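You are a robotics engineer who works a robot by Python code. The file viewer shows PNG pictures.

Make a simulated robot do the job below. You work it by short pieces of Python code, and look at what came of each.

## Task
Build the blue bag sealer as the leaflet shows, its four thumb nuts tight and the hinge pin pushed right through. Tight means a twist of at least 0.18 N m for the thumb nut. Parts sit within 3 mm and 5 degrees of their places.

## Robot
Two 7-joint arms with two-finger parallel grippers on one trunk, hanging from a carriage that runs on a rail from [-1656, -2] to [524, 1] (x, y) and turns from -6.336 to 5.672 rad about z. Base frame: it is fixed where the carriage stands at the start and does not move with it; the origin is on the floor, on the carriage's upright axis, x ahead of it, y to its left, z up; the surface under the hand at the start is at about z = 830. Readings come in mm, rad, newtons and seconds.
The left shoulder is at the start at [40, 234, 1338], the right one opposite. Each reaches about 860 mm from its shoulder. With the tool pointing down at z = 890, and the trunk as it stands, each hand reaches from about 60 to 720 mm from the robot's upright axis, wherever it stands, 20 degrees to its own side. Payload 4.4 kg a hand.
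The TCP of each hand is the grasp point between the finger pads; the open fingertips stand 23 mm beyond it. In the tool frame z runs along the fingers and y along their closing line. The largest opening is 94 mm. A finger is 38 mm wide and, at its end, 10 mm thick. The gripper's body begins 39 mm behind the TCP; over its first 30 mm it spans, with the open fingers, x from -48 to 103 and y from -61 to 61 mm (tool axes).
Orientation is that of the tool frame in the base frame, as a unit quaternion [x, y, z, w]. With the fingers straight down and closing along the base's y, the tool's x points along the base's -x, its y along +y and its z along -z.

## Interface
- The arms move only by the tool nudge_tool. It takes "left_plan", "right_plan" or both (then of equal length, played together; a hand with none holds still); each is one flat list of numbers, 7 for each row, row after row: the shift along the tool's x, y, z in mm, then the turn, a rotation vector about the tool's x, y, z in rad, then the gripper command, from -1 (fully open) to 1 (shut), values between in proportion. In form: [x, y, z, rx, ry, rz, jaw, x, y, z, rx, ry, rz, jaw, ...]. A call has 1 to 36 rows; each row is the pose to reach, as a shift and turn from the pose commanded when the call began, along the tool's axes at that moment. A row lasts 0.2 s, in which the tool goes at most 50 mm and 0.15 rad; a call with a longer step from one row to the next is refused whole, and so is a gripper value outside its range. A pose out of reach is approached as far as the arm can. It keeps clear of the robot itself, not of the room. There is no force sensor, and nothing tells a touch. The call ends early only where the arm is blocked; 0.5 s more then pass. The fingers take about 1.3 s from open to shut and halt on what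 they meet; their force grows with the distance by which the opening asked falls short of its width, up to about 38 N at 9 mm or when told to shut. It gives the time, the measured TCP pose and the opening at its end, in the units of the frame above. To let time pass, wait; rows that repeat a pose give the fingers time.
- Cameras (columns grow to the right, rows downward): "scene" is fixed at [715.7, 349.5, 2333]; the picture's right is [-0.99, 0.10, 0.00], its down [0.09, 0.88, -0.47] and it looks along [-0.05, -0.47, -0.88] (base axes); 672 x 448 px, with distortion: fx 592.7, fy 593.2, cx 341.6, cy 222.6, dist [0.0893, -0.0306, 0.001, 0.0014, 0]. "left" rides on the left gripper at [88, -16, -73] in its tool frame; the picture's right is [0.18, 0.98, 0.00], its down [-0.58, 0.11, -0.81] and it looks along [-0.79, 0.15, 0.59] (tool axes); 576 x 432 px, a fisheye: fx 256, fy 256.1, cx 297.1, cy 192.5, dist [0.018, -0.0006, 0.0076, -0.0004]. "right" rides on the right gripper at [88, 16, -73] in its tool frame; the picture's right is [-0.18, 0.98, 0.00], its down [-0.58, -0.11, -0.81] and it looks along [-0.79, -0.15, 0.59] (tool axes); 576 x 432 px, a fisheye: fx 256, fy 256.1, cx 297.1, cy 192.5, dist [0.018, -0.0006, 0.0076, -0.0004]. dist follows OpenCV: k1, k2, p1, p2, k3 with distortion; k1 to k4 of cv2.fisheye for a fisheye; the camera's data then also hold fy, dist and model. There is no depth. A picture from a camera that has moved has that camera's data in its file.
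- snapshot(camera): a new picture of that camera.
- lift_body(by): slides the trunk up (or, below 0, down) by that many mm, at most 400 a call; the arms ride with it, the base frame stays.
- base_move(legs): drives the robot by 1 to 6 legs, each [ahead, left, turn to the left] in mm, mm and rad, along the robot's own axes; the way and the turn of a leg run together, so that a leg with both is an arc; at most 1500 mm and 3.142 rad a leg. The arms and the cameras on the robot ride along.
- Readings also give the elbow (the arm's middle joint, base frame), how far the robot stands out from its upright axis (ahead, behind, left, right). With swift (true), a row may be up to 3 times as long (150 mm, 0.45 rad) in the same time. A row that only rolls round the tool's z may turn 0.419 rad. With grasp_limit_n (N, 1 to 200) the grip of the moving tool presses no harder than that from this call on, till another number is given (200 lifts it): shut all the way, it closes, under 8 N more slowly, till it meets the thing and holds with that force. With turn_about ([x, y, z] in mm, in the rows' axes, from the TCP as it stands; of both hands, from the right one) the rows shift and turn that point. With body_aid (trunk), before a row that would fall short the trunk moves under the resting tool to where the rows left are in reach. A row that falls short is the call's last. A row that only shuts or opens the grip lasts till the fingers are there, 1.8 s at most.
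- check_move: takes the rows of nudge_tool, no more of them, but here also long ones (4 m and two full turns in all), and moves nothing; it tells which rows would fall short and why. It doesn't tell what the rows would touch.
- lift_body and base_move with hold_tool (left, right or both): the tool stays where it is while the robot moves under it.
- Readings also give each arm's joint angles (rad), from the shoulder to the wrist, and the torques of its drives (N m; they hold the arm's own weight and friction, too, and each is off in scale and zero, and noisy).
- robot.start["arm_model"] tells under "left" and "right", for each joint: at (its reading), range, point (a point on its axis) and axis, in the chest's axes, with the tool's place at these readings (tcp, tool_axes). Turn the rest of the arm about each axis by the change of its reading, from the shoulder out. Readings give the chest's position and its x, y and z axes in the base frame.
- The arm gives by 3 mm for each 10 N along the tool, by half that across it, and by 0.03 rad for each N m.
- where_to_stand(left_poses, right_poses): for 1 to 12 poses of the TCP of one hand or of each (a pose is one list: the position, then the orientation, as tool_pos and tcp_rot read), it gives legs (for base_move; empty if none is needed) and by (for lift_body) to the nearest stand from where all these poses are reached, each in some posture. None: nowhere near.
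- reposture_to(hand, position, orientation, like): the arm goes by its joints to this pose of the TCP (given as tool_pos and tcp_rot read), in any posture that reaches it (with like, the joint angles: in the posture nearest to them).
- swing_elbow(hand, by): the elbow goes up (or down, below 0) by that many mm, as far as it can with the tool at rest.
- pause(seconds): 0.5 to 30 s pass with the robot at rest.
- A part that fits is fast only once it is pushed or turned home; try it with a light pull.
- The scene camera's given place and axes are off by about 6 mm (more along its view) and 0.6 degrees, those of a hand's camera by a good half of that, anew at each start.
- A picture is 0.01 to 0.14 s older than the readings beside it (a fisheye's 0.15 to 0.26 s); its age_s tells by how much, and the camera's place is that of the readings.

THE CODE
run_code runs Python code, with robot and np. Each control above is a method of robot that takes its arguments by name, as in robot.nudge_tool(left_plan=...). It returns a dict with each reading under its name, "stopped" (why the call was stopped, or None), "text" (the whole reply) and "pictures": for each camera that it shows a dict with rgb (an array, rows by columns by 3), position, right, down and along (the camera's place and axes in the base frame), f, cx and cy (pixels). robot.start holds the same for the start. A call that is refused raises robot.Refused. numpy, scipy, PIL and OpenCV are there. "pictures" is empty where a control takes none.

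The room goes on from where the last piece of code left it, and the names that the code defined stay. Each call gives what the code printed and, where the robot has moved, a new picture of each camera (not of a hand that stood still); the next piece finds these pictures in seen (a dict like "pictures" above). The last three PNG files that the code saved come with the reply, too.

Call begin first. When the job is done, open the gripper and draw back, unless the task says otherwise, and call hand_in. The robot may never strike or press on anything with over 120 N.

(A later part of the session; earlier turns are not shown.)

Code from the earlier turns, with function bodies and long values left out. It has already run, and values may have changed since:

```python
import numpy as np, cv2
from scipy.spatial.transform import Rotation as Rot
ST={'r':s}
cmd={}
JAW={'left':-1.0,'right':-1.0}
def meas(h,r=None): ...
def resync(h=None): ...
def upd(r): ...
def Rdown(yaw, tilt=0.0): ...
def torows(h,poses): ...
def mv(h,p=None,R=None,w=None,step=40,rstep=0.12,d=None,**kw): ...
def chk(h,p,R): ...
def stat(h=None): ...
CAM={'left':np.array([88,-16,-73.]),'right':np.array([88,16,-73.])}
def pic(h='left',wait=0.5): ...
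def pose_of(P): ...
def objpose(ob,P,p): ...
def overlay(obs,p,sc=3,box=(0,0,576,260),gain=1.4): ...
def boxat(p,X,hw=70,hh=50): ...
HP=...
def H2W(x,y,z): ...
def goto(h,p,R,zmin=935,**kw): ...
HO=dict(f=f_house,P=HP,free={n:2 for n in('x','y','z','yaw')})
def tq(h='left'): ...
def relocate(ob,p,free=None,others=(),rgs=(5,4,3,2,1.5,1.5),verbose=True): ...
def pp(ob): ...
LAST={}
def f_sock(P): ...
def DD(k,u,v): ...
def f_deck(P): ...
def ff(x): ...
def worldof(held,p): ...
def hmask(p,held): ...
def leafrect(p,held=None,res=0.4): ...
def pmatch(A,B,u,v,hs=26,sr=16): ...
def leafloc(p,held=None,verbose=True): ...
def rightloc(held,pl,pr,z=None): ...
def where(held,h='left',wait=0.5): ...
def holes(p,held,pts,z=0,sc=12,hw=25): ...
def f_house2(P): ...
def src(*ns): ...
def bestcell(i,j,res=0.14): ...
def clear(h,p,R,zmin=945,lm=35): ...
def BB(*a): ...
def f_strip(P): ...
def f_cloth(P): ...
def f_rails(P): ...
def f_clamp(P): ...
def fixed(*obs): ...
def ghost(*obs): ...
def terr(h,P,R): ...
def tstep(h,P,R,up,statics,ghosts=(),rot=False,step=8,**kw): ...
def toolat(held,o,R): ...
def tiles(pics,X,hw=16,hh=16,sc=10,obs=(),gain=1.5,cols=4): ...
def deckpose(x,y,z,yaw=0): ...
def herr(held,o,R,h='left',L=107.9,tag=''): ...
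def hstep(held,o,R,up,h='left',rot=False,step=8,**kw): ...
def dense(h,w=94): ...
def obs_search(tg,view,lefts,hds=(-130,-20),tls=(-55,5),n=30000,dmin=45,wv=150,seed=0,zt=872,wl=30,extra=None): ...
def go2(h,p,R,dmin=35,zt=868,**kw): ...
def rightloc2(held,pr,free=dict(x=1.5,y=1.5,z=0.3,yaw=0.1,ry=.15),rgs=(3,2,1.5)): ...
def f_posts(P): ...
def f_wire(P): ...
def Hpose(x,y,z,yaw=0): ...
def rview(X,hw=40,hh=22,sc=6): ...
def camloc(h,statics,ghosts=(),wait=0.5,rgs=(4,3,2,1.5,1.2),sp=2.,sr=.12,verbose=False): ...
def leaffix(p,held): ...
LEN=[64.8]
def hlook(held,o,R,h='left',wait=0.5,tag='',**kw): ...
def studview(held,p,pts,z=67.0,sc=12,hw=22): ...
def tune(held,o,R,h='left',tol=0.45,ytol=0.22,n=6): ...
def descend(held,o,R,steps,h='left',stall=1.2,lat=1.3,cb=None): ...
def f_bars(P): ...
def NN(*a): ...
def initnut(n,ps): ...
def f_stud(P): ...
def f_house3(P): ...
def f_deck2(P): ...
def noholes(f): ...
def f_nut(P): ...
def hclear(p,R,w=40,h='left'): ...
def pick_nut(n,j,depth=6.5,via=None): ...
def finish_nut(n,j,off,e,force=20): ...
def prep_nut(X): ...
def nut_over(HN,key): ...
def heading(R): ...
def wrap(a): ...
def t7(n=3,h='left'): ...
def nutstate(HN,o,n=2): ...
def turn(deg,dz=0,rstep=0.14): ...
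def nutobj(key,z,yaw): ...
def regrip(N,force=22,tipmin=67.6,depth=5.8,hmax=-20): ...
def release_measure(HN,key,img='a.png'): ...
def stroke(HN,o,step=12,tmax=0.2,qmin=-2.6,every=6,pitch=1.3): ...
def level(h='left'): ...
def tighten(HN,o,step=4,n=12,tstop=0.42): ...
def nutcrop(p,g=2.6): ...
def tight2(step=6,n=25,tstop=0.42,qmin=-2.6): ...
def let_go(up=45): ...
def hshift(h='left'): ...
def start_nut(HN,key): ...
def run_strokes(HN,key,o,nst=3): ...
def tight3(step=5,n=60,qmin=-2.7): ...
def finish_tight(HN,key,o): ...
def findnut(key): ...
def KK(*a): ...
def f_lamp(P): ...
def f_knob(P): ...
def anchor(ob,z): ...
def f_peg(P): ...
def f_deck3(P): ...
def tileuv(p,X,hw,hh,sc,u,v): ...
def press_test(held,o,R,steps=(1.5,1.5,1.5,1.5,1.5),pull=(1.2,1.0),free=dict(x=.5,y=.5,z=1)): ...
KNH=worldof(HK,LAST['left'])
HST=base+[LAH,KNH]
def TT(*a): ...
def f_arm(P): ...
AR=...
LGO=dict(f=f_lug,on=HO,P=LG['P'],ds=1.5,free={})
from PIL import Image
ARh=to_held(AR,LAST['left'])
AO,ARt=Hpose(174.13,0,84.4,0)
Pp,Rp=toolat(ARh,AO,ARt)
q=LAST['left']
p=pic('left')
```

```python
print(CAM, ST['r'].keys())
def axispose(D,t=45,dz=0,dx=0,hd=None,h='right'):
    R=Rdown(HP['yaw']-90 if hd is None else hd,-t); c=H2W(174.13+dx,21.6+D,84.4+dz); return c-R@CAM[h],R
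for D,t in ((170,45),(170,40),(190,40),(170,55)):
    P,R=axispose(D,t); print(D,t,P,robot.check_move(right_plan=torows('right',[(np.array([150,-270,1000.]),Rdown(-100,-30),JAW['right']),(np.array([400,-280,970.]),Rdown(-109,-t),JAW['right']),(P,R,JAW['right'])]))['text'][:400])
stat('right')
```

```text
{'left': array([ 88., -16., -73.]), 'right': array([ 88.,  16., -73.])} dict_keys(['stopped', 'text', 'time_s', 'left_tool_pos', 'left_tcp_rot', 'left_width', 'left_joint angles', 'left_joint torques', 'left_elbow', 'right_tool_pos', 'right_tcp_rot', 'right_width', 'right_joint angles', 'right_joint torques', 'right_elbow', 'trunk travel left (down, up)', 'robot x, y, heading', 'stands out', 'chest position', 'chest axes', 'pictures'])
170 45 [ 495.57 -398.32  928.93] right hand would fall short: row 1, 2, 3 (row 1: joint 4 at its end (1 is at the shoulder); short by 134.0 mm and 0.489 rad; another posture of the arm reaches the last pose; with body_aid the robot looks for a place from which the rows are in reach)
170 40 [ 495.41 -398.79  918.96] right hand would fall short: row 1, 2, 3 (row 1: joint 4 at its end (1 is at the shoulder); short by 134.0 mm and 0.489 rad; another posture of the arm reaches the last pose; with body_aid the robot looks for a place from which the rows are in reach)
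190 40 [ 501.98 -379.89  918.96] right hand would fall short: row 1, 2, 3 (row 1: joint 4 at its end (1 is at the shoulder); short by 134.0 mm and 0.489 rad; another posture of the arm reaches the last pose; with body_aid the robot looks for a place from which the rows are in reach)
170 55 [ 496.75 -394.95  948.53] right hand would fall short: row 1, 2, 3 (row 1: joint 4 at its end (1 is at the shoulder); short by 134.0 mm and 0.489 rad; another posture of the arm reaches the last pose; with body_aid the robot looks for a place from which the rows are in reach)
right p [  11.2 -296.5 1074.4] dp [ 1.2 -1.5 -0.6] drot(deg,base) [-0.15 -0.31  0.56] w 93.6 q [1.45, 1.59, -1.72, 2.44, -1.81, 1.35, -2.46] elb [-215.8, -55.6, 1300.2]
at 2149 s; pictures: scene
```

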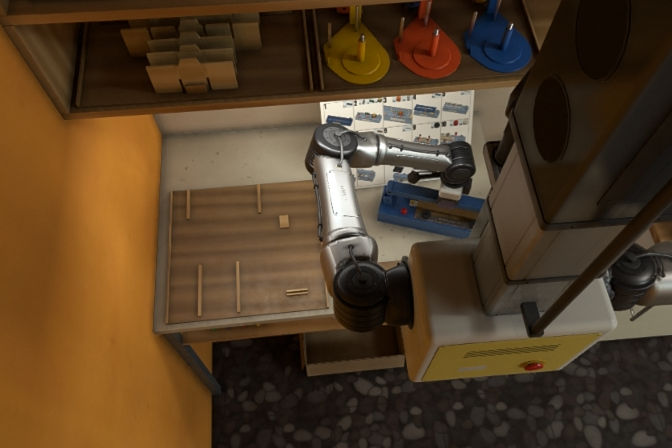

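```python
LEN[0]=0
def inhand(tag=''):
    X=dict(ARh,P=dict(ARh['P'])); relocate(X,LAST['left'],dict(y=.7,z=.7,yaw=.4,ry=.7),rgs=(3,2,1.5,1.2),verbose=False); print('   inhand',tag,list(pp(X).values()),'tq',tq()); return X
mv('left',d=[0,0,-7],step=4)
for i in range(2):
    e,rr=hlook(ARh,AO,ARt,verbose=True); inhand()
    q=LAST['left']; LAST['left']=leaffix(pic('left',0),ARh); herr(ARh,AO,ARt,L=0,tag='leaf'); LAST['left']=q
Image.fromarray(overlay(HST+[LGO,ARh],LAST['left'],4,(200,0,450,200),1.5)).save('/tmp/a.png')
```

```text
fit n=105 med=0.39 
 pos [ 0.68 -0.09 25.19] rot [0.27 0.36 0.07] y at -/+ end [-0.09 -0.09] vis-cmd [-0.36 -2.6   3.73] w 31.8
   inhand  [151.5, 1.19, -15.35, 0.6, 0.09, -0.75] tq [24.49 -1.06 10.65  2.2  -0.05  0.07 -0.05]
leaf pos [ 0.18  0.86 26.46] rot [0.47 0.17 0.18] y at -/+ end [0.86 0.86] vis-cmd [-0.67 -1.84  4.5 ] w 31.8
fit n=104 med=0.44 
 pos [ 0.48 -0.09 25.19] rot [0.27 0.34 0.05] y at -/+ end [-0.09 -0.09] vis-cmd [-0.53 -2.49  3.7 ] w 31.8
   inhand  [151.5, 1.21, -15.31, 0.59, 0.09, -0.73] tq [24.39 -1.4  10.22  1.97 -0.08  0.01  0.  ]
leaf pos [ 0.07  0.89 26.49] rot [0.47 0.18 0.17] y at -/+ end [0.89 0.89] vis-cmd [-0.77 -1.77  4.55] w 31.8
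at 2151 s; pictures: scene, left, a.png
```

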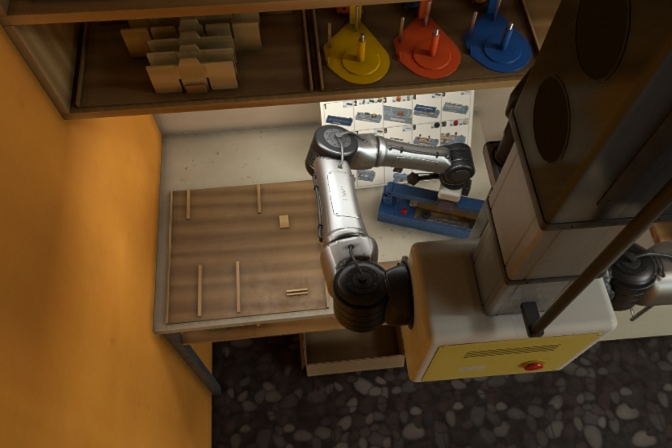

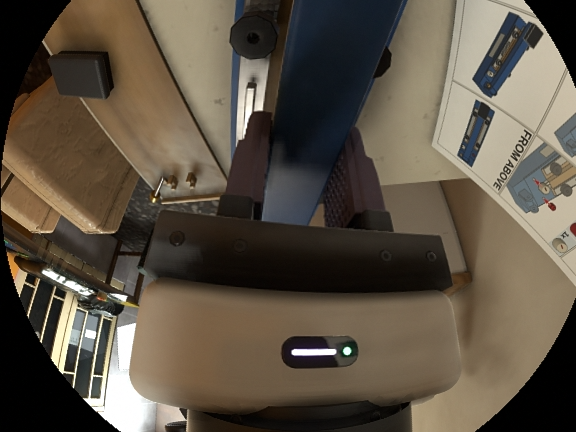

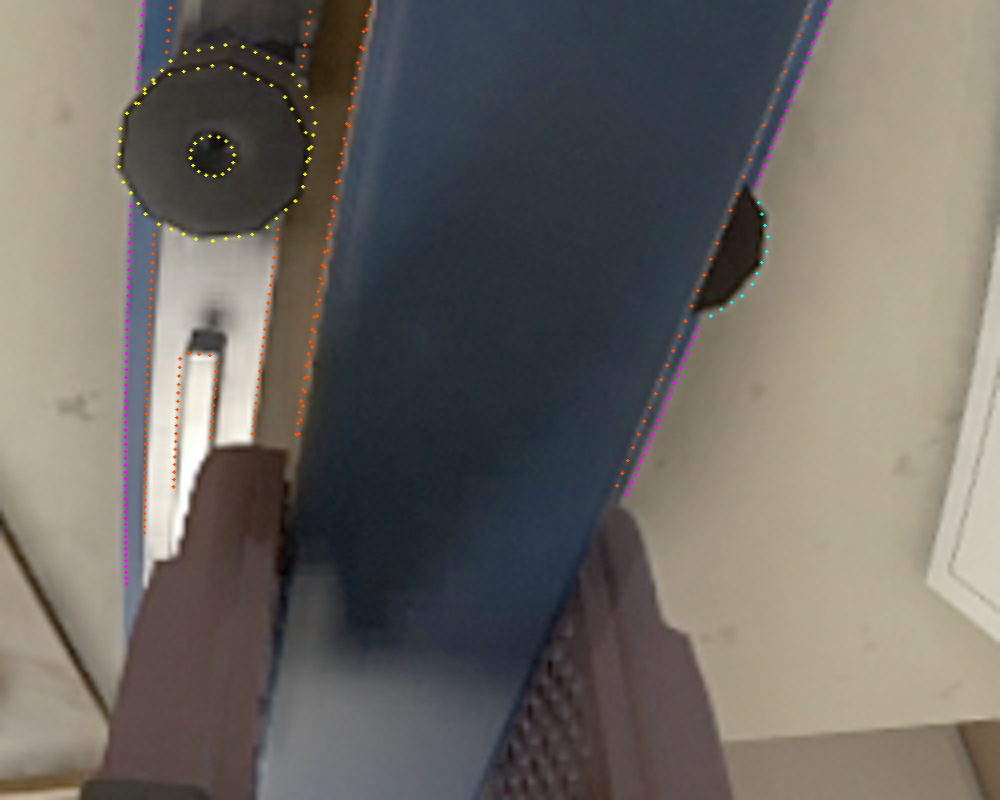

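```python
def mon():
    m=meas('left'); rr=np.degrees(Rot.from_matrix(ARt.T@m[1]@cmd['left'][1].T@ARt).as_rotvec())
    print('     m-c(H)',ARt.T@(m[0]-cmd['left'][0]),'rot',rr,'tq',tq())
    return rr
mv('left',d=ARt@np.array([-0.6,-0.15,0])); r0=mon()
for i in range(5):
    r=mv('left',d=[0,0,-3],step=3); e,rr=hlook(ARh,AO,ARt,tag='d'); r1=mon()
    if r['stopped'] or abs(r1[1]-r0[1])>0.35: break
Image.fromarray(overlay(HST+[LGO,ARh],LAST['left'],4,(200,0,450,200),1.5)).save('/tmp/a.png')
```

```text
m-c(H) [ 0.34 -2.65  3.31] rot [0.29 0.13 0.03] tq [24.32 -1.03 10.28  2.5   0.01 -0.09 -0.03]
d pos [-0.55 -0.94 23.19] rot [0.27 0.08 0.07] y at -/+ end [-0.94 -0.94] vis-cmd [-1.26 -3.03  3.99] w 31.8
     m-c(H) [-0.99 -2.16  4.31] rot [0.31 0.02 0.03] tq [24.66 -1.54 10.5   2.81 -0.01  0.17  0.03]
d pos [-0.68 -0.94 23.  ] rot [ 0.14 -0.51  0.23] y at -/+ end [-0.94 -0.94] vis-cmd [-1.64 -3.3   5.24] w 31.8
     m-c(H) [-0.86 -2.85  4.11] rot [ 0.18 -0.58  0.14] tq [22.27 -0.03  9.2   0.92 -0.11  0.18 -0.03]
at 2153 s; pictures: scene, left, a.png
```

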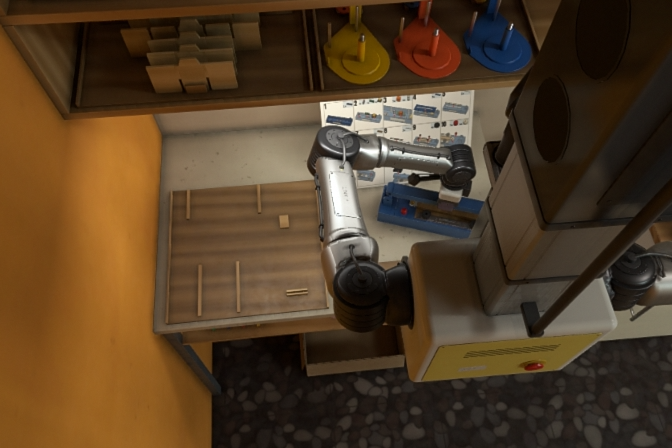

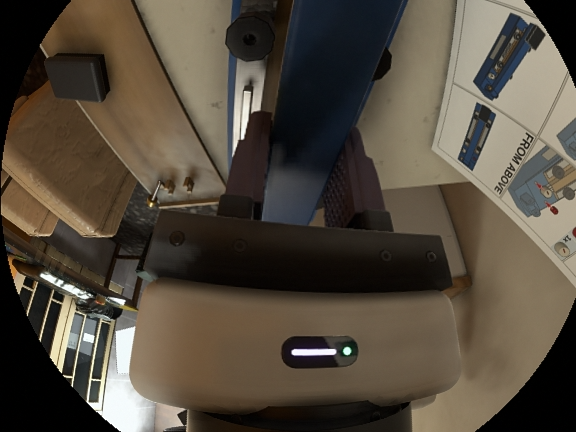

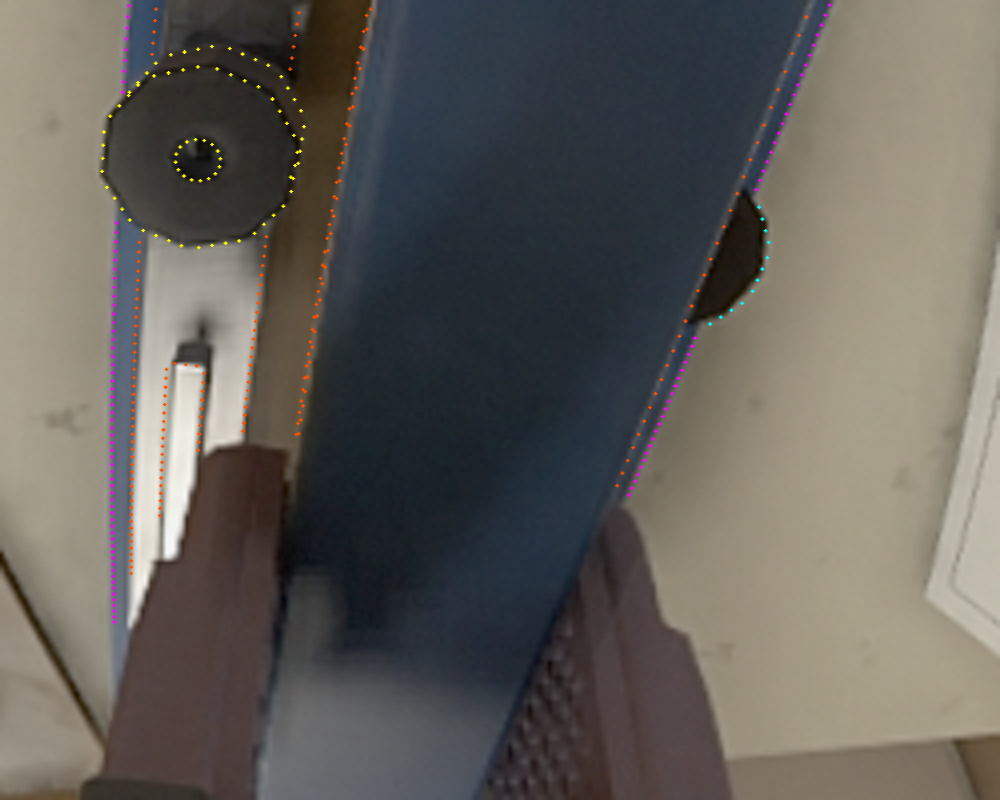

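```python
mv('left',d=[0,0,2.5],step=3); hlook(ARh,AO,ARt,tag='u'); mon()
mv('left',d=ARt@np.array([0.3,1.0,0])); e,rr=hlook(ARh,AO,ARt,tag='s'); r0=mon()
```

```text
u pos [-0.49 -1.   22.95] rot [0.17 0.11 0.08] y at -/+ end [-1. -1.] vis-cmd [-1.22 -3.12  4.33] w 31.8
     m-c(H) [-0.53 -3.48  4.51] rot [0.18 0.11 0.03] tq [23.55 -0.73 10.49  1.96 -0.07  0.06  0.  ]
s pos [ 0.48 -0.61 23.49] rot [ 0.09 -0.06  0.06] y at -/+ end [-0.61 -0.61] vis-cmd [-0.8  -3.81  4.42] w 31.8
     m-c(H) [-0.31 -3.56  3.91] rot [ 0.1  -0.13  0.03] tq [23.32 -0.74 10.16  1.82  0.01  0.2   0.05]
at 2156 s; pictures: scene
```

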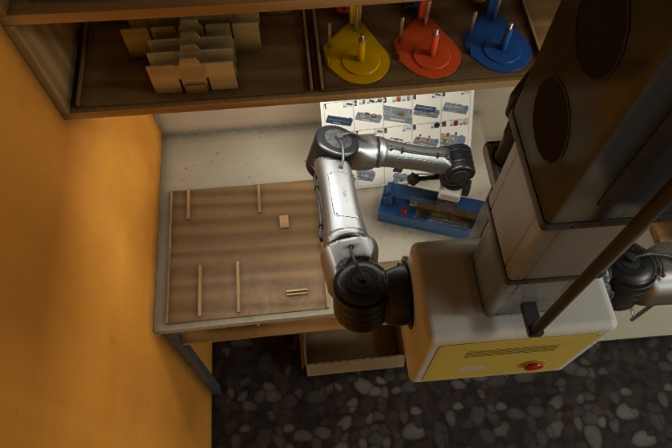

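```python
mv('left',d=ARt@np.array([0,0.8,0.8])); e,rr=hlook(ARh,AO,ARt,tag='s'); r0=mon()
if abs(e[1]-0.1)>0.3:
    mv('left',d=ARt@np.array([0,0.1-e[1],0])); e,rr=hlook(ARh,AO,ARt,tag='s'); r0=mon()
for i in range(5):
    r=mv('left',d=[0,0,-3],step=3); e,rr=hlook(ARh,AO,ARt,tag='d'); r1=mon()
    if r['stopped'] or (r1[1]-r0[1])<-0.35: break
```

```text
s pos [-0.05  0.89 23.35] rot [0.17 0.31 0.01] y at -/+ end [0.89 0.89] vis-cmd [-0.94 -2.92  4.47] w 31.8
     m-c(H) [ 0.06 -3.28  3.71] rot [0.25 0.36 0.03] tq [24.46 -0.99  9.86  2.7  -0.15 -0.01 -0.08]
s pos [ 0.26  0.4  23.54] rot [0.17 0.29 0.17] y at -/+ end [0.4 0.4] vis-cmd [-0.68 -3.12  4.6 ] w 31.8
     m-c(H) [ 0.23 -3.28  3.71] rot [0.27 0.25 0.14] tq [24.11 -1.86 10.2   2.43 -0.03  0.   -0.03]
d pos [ 0.18  0.67 20.42] rot [0.25 0.3  0.15] y at -/+ end [0.67 0.67] vis-cmd [-0.66 -2.81  4.5 ] w 31.8
     m-c(H) [-0.25 -2.81  4.51] rot [0.27 0.25 0.14] tq [24.5  -1.49 10.97  2.2  -0.1   0.02 -0.06]
d pos [ 0.02  0.8  17.51] rot [0.17 0.3  0.04] y at -/+ end [0.8 0.8] vis-cmd [-0.68 -2.35  4.59] w 31.8
     m-c(H) [-0.63 -0.5   4.31] rot [0.27 0.25 0.14] tq [24.58 -1.11 10.63  2.27 -0.05  0.   -0.08]
d pos [ 0.06  0.46 13.73] rot [0.11 0.36 0.09] y at -/+ end [0.46 0.46] vis-cmd [-0.77 -2.79  3.97] w 31.8
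     m-c(H) [-0.27 -1.54  3.51] rot [0.14 0.34 0.14] tq [24.22 -0.7  10.48  2.15 -0.05 -0.02  0.04]
d pos [ 0.37  0.47 11.43] rot [0.3  0.32 0.11] y at -/+ end [0.47 0.47] vis-cmd [-0.51 -2.99  4.57] w 31.8
     m-c(H) [ 0.26 -3.37  4.21] rot [0.39 0.26 0.14] tq [24.1  -1.51 10.47  2.2  -0.09 -0.05 -0.11]
d pos [0.21 0.84 7.91] rot [0.22 0.32 0.08] y at -/+ end [0.84 0.84] vis-cmd [-0.52 -2.48  4.04] w 31.8
     m-c(H) [ 0.12 -2.36  4.31] rot [0.27 0.25 0.14] tq [23.93 -1.59 10.37  2.42 -0.01  0.01  0.02]
at 2163 s; pictures: scene, left
```

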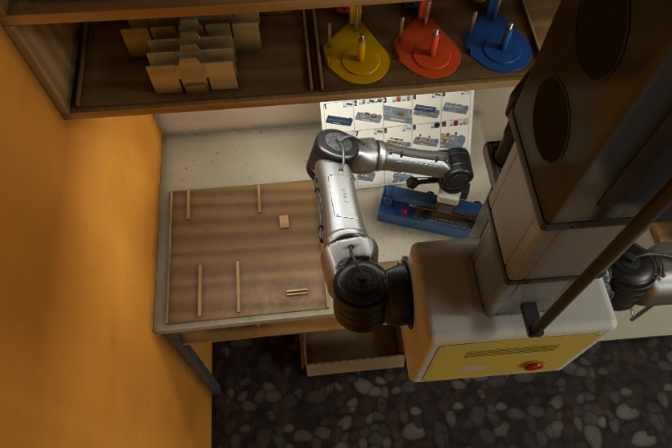

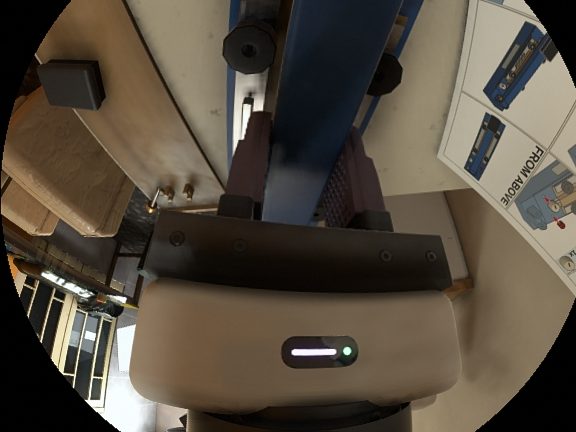

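```python
z0=cmd['left'][0][2]-e[2]
for dz in (3,2,1.5,1.5,1.2,1.2,1.2):
    r=mv('left',d=[0,0,-dz],step=3); e,rr=hlook(ARh,AO,ARt,tag='d'); r1=mon(); lag=e[2]-(cmd['left'][0][2]-z0); print('     lag',round(lag,2))
    if r['stopped'] or lag>1.8: break
Image.fromarray(overlay(HST+[LGO,ARh],LAST['left'],4,(200,0,450,200),1.5)).save('/tmp/a.png')
```

```text
d pos [0.47 0.21 4.73] rot [0.28 0.33 0.11] y at -/+ end [0.21 0.21] vis-cmd [-0.5  -3.26  3.9 ] w 31.8
     m-c(H) [-0.52 -1.74  3.21] rot [0.39 0.26 0.14] tq [23.74 -0.87 10.09  3.22 -0.26 -0.05  0.02]
     lag -0.17
d pos [0.34 0.34 2.77] rot [0.29 0.31 0.06] y at -/+ end [0.34 0.34] vis-cmd [-0.54 -2.97  3.89] w 31.8
     m-c(H) [-0.44 -2.87  2.81] rot [0.39 0.26 0.14] tq [24.14 -1.48 10.25  2.07  0.04  0.07  0.04]
     lag -0.14
d pos [-0.67  0.43  1.75] rot [0.27 0.31 0.05] y at -/+ end [0.43 0.43] vis-cmd [-1.46 -2.53  4.37] w 31.8
     m-c(H) [-1.99 -3.3   3.71] rot [0.39 0.26 0.14] tq [23.62 -1.29  9.61  1.9  -0.01 -0.03 -0.06]
     lag 0.34
d pos [0.24 0.6  0.87] rot [0.35 0.23 0.14] y at -/+ end [0.6 0.6] vis-cmd [-0.65 -2.89  4.76] w 31.5
     m-c(H) [-1.53 -1.87  4.31] rot [0.4  0.15 0.14] tq [24.24 -0.58 10.02  2.28 -0.05  0.12 -0.11]
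     lag 0.96
d pos [-0.19  0.31  0.14] rot [0.21 0.   0.06] y at -/+ end [0.31 0.31] vis-cmd [-1.13 -2.77  4.65] w 31.5
     m-c(H) [-0.2  -2.05  4.71] rot [0.2  0.   0.14] tq [23.65 -1.29  9.61  2.56  0.07  0.2   0.01]
     lag 1.43
d pos [-0.29  0.4   0.02] rot [ 0.11 -0.18  0.16] y at -/+ end [0.4 0.4] vis-cmd [-1.31 -2.86  5.25] w 31.5
     m-c(H) [-0.17 -2.14  5.51] rot [ 0.12 -0.24  0.14] tq [22.23 -0.58  8.5   2.76 -0.12  0.22  0.02]
     lag 2.51
at 2169 s; pictures: scene, left, a.png
```

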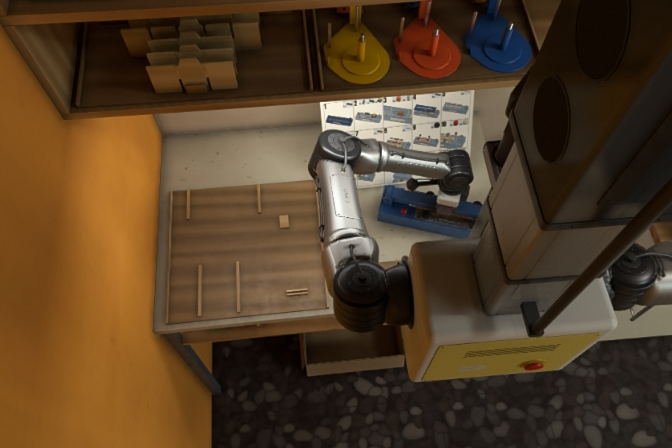

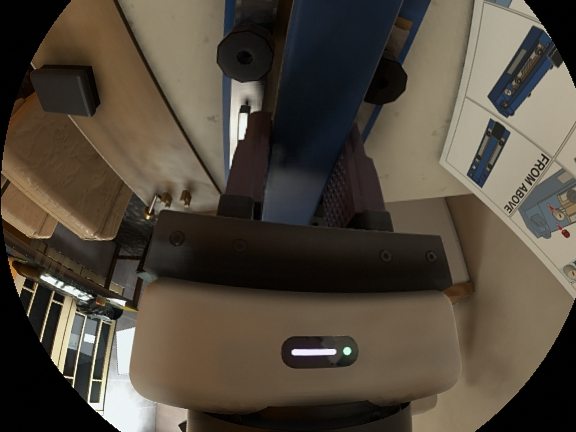

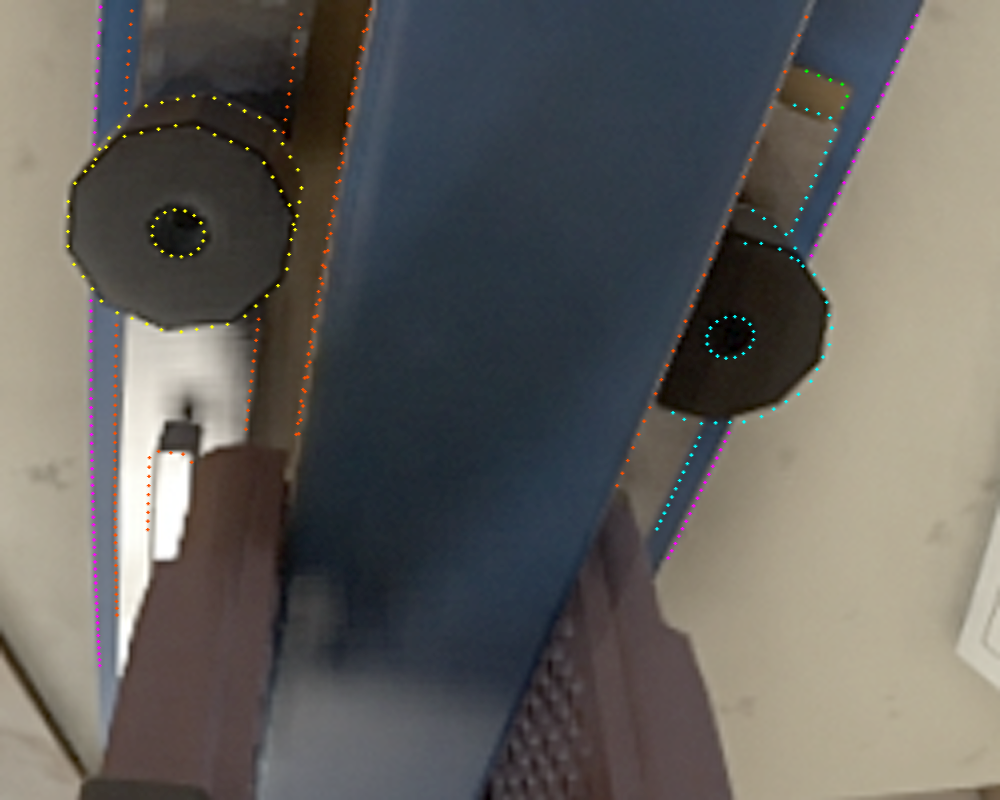

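```python
mv('left',d=[0,0,1.2],step=3); hlook(ARh,AO,ARt,tag='ease')
a,Ra=objpose(ARh,ARh['P'],LAST['left'])
mv('left',w=46); upd(robot.pause(seconds=0.6))
mv('left',d=[0,0,20],step=5); mv('left',d=[0,0,45],w=94,step=15)
ARH=dict(f=f_arm,P={**AR['P'],'x':174.0,'y':0.3,'z':84.4,'yaw':0.1,'rx':0,'ry':0},on=HO,free={})
print(KNH.keys(), type(KNH.get('on')), KNH.get('on') is HO, LGO.keys())
camloc('left',HST,[ARH],verbose=True)
Image.fromarray(overlay(HST+[LGO,ARH],LAST['left'],3,(150,0,450,250),1.5)).save('/tmp/a.png')
```

```text
ease pos [0.92 1.09 1.24] rot [ 0.16 -0.03  0.2 ] y at -/+ end [1.09 1.09] vis-cmd [ 0.06 -2.73  5.65] w 31.5
dict_keys(['f', 'ds', 'P', 'free', 'on']) <class 'dict'> True dict_keys(['f', 'on', 'P', 'ds', 'free'])
fit n=368 med=0.25
at 2174 s; pictures: scene, left, a.png
```

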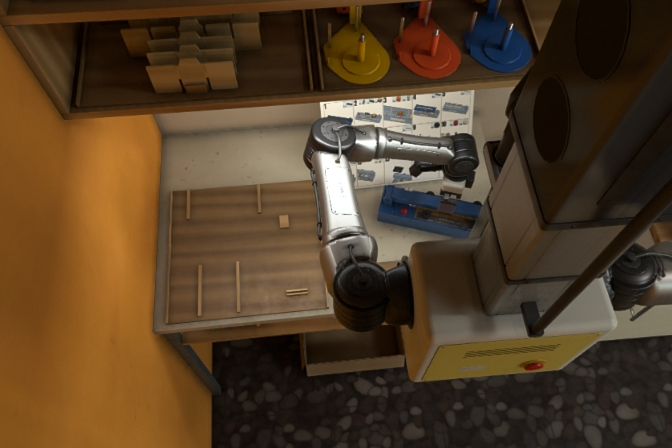

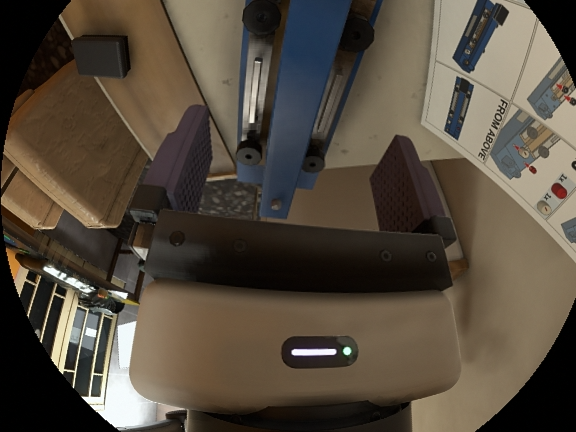

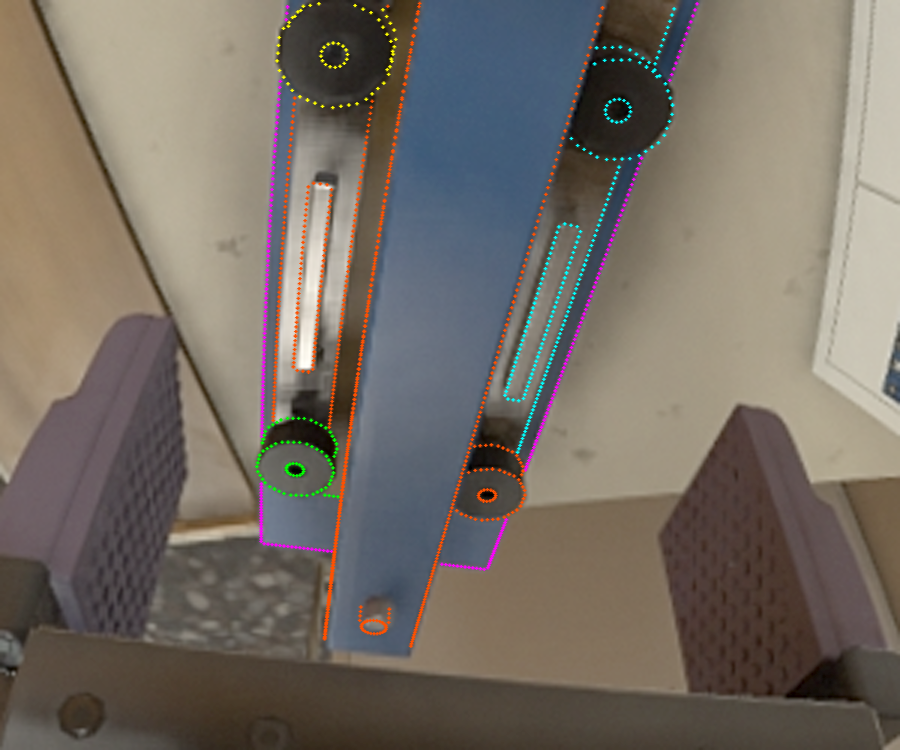

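```python
def hclear2(p,R,w=94,h='left'):
    oh,Rh=pose_of(HP); Wh=(p+dense(h,w)@R.T-oh)@Rh; out=[]
    for lo,hi in (((162,-22,0),(190.5,22,96.5)),((-130,-46,0),(194,46,52)),((-136,-16.5,0),(174,16.5,95)),((-78,-44,0),(78,44,72.5)),((115,-41,0),(135,40,69.5))):
        out.append(np.linalg.norm(np.maximum(0,np.maximum(np.array(lo)-Wh,Wh-np.array(hi))),axis=1).min())
    return np.round(out+[Wh[:,2].min()],1)
for D,t in ((150,45),(130,45),(120,50),(100,55),(110,55),(100,60)):
    P,R=axispose(D,t,h='left'); print(D,t,P,hclear2(P,R),robot.check_move(left_plan=torows('left',[(np.array([500,-430,1020.]),Rdown(-109),JAW['left']),(P+[0,0,40],R,JAW['left']),(P,R,JAW['left'])]))['text'][:200])
```

```text
150 45 [ 519.23 -427.72  928.93] [19.8 16.  11.6 56.2 14.9 49.8] every row is in reach
130 45 [ 512.66 -446.61  928.93] [18.9 13.3  0.  55.1  0.  49.8] every row is in reach
120 50 [ 509.83 -454.77  938.81] [18.9 23.5  7.2 55.2  6.  51.1] every row is in reach
100 55 [ 503.99 -471.57  948.53] [18.9 33.9  0.  56.7 16.4 52.6] every row is in reach
110 55 [ 507.27 -462.13  948.53] [18.9 33.9  0.  56.7 16.4 52.6] every row is in reach
100 60 [ 504.99 -468.69  958.03] [18.9 44.2  1.2 60.  26.7 54.4] every row is in reach
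at 2174 s; pictures: scene
```

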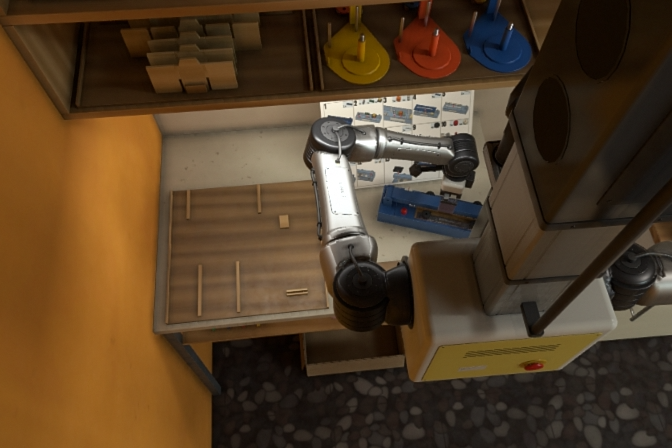

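```python
assert goto('left',(500,-430,1020),Rdown(-109))
P,R=axispose(155,45,h='left')
r=mv('left',P+[0,0,45],R,step=25); assert not r['stopped']; resync('left')
r=mv('left',P,R,step=12); assert not r['stopped']
q=camloc('left',HST+[LGO],[ARH],verbose=True)
oh,Rh=pose_of(HP); print('cam H',(q['position']-oh)@Rh)
Xh=H2W(174.1,21.6,84.4)
Image.fromarray(np.hstack([overlay([],q,12,boxat(q,Xh,28,28),1.6),overlay([LGO,ARH],q,12,boxat(q,Xh,28,28),1.6)])).save('/tmp/a.png')
AX=[q]
```

```text
fit n=491 med=0.26 
cam H [169.93 180.2   84.06]
at 2182 s; pictures: scene, left, a.png
```

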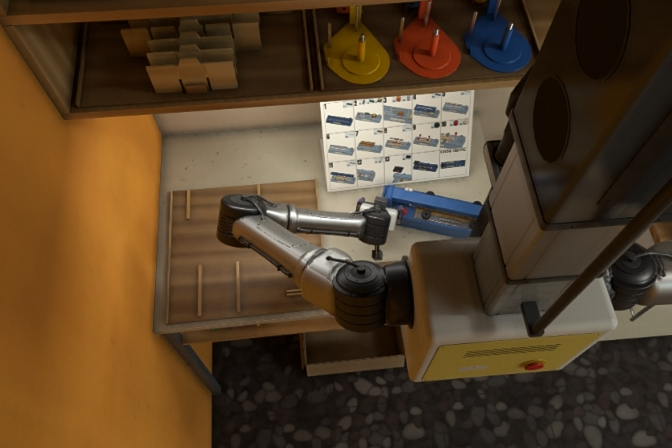

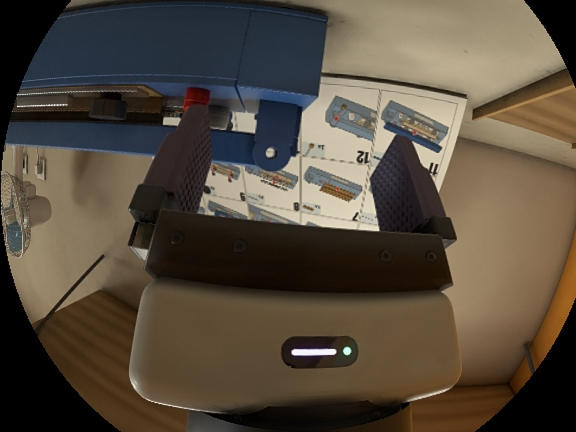

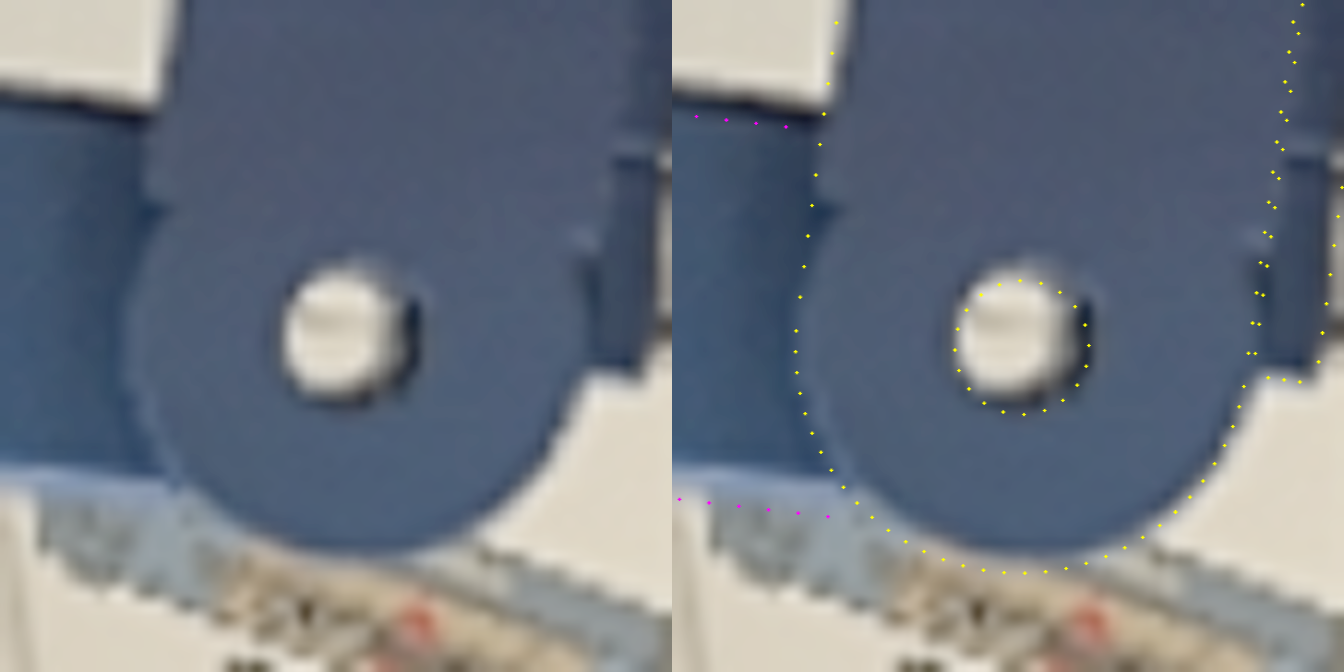

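```python
r=mv('left',d=Rh@np.array([4.0,-6,0]),step=6)
q=camloc('left',HST+[LGO],[ARH],verbose=True); print('cam H',(q['position']-oh)@Rh); AX.append(q)
Image.fromarray(np.hstack([overlay([],q,16,boxat(q,Xh,22,22),1.6),overlay([LGO,ARH],q,16,boxat(q,Xh,22,22),1.6)])).save('/tmp/a.png')
Image.fromarray(np.ascontiguousarray(overlay(HST+[LGO,ARH],q,4,(0,0,340,200),1.7)[::-1,::-1])).save('/tmp/b.png')
```

```text
Traceback (most recent call last):
  File "code209", line 2, in <module>
    q=camloc('left',HST+[LGO],[ARH],verbose=True); print('cam H',(q['position']-oh)@Rh); AX.append(q)
  File "code115", line 4, in camloc
    p=pic(h,wait); q=fit(fixed(*statics)+ghost(*ghosts),[p],freecam=True,rgs=rgs,sp=sp,sr=sr,verbose=verbose)[0]; LAST[h]=q; return q
                     ~~~^^^^^^^^^^^^^^^^^^^^^^^^^^^^^^^^^^^^^^^^^^^^^^^^^^^^^^^^^^^^^^^^^^^^^^^^^^^^^^^^^^^^^
TypeError: list indices must be integers or slices, not str
at 2183 s; pictures: scene, left
```

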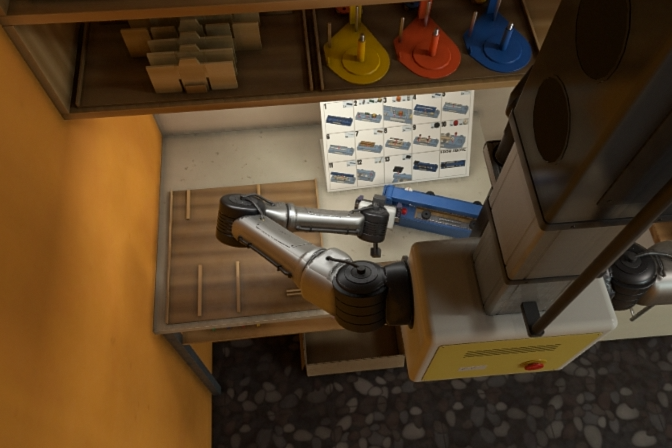

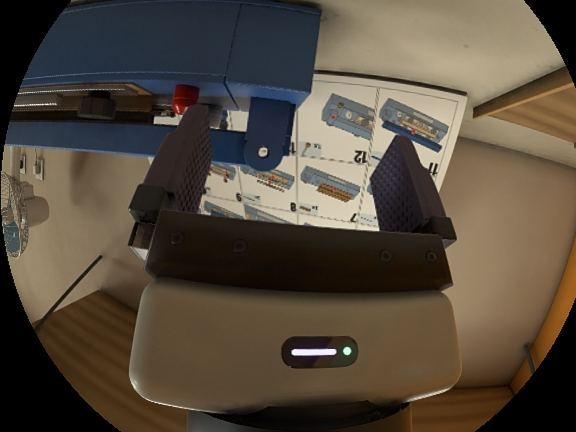

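```python
import dis,types
AXP=AX
def users(name):
    out=[]
    def has(c): return name in c.co_names or any(has(k) for k in c.co_consts if isinstance(k,types.CodeType))
    for k,v in list(globals().items()):
        if isinstance(v,types.FunctionType) and v.__globals__ is globals() and has(v.__code__): out.append(k)
    return out
print(users('AX'))
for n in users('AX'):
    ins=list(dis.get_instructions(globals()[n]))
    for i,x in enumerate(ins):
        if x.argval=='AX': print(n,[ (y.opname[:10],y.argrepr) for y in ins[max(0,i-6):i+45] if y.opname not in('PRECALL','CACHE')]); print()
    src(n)
import linecache
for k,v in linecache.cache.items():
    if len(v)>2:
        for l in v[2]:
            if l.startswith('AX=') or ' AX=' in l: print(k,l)
```

```text
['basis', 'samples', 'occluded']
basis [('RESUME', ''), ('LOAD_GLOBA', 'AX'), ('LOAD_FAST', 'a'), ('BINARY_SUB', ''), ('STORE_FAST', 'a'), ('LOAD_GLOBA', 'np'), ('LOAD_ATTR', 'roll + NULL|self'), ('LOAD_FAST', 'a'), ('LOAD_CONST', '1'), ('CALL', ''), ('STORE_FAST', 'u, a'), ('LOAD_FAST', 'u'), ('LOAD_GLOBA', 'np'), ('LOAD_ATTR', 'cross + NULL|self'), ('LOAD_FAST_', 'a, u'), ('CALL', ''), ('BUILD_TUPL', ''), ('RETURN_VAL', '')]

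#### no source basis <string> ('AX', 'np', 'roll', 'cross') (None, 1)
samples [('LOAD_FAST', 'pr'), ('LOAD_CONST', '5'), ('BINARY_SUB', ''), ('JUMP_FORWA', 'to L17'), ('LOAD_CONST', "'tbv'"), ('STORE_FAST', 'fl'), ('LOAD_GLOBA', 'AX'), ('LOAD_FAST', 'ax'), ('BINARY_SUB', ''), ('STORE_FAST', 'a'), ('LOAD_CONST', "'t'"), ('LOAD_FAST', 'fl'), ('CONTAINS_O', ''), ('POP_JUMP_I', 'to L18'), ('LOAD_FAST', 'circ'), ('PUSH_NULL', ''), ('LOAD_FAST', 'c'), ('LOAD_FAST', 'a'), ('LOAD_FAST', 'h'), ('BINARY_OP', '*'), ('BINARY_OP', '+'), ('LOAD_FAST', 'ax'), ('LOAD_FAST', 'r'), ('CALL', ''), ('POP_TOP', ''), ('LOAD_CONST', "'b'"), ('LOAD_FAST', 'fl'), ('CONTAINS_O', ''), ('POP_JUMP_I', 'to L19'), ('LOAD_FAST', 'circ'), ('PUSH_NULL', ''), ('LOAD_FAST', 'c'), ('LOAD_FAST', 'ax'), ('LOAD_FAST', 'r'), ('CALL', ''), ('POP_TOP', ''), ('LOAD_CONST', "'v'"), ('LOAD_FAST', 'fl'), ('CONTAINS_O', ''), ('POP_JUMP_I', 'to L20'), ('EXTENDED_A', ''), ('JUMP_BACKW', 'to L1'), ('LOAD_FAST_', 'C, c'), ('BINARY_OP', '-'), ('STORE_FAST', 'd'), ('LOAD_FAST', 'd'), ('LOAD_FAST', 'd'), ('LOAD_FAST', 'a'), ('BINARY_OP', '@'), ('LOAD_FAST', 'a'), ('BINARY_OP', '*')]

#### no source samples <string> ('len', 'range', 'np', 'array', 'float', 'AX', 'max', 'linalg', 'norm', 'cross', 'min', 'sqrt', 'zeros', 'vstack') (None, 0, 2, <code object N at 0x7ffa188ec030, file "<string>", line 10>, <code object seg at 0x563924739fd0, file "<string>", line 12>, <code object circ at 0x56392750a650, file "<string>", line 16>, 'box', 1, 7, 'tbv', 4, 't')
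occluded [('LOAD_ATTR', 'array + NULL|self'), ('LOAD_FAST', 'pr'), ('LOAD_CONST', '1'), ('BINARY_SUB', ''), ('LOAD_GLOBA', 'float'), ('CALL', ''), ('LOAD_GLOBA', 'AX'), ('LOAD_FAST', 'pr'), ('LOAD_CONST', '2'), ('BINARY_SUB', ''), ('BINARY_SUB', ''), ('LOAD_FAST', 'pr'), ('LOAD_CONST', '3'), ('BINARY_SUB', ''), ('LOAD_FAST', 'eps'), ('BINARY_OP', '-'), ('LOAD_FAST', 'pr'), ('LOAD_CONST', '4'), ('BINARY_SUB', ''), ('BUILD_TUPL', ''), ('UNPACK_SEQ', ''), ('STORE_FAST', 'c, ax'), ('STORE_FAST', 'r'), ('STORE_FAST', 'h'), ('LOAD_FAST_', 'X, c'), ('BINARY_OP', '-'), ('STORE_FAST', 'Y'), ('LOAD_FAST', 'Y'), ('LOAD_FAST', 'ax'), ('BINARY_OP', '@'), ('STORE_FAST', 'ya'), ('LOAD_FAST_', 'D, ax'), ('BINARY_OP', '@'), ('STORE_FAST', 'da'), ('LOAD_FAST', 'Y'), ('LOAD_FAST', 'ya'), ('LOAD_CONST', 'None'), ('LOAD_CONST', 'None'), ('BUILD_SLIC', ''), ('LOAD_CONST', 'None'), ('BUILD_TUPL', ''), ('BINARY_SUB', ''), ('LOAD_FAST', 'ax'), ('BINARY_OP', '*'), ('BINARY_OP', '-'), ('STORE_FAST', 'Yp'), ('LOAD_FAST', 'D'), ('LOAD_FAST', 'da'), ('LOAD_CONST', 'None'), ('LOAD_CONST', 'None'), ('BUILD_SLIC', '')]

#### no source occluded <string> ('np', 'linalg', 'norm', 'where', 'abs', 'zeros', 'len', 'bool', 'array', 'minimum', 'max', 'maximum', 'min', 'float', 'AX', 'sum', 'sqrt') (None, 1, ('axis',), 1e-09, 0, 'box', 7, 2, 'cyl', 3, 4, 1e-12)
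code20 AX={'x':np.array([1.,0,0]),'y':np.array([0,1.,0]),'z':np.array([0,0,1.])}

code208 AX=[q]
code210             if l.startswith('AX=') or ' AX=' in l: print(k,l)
at 2183 s; pictures: none, as the robot has not moved
```

```python
AX={'x':np.array([1.,0,0]),'y':np.array([0,1.,0]),'z':np.array([0,0,1.])}
for n in ('GP','GR','AO','ARt','Pp','Rp','ARH','ARh','Xh','oh','Rh','mon','inhand','P','R','X','pre','a','Ra','q','p','e','z0','r0','r1','D','t','ps','c','n'):
    u=[k for k in users(n) if any(x.opname=='LOAD_GLOBAL' and x.argval==n for x in dis.get_instructions(globals()[k]))]
    if u: print(n,u)
USED=set()
def _g(c):
    for x in dis.get_instructions(c):
        if x.opname=='LOAD_GLOBAL': USED.add(x.argval)
    for k in c.co_consts:
        if isinstance(k,types.CodeType): _g(k)
for k,v in list(globals().items()):
    if isinstance(v,types.FunctionType) and v.__globals__ is globals(): _g(v.__code__)
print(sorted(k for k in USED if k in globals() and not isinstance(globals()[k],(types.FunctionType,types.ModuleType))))
q=camloc('left',HST+[LGO],[ARH],verbose=True); print('cam H',(q['position']-oh)@Rh); AXP.append(q)
Image.fromarray(np.hstack([overlay([],q,16,boxat(q,Xh,22,22),1.6),overlay([LGO,ARH],q,16,boxat(q,Xh,22,22),1.6)])).save('/tmp/a.png')
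Image.fromarray(np.ascontiguousarray(overlay(HST+[LGO,ARH],q,4,(0,0,340,200),1.7)[::-1,::-1])).save('/tmp/b.png')
```

```text
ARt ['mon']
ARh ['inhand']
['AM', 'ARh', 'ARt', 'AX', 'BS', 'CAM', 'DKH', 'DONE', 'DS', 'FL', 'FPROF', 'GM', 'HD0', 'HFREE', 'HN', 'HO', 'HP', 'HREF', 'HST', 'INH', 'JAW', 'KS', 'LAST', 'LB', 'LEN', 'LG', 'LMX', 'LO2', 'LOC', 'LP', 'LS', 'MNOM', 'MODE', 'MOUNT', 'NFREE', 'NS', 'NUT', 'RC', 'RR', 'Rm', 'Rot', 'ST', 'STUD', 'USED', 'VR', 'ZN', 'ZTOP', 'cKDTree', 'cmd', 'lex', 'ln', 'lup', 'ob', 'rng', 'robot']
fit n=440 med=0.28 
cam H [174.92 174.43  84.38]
at 2183 s; pictures: scene, a.png, b.png
```

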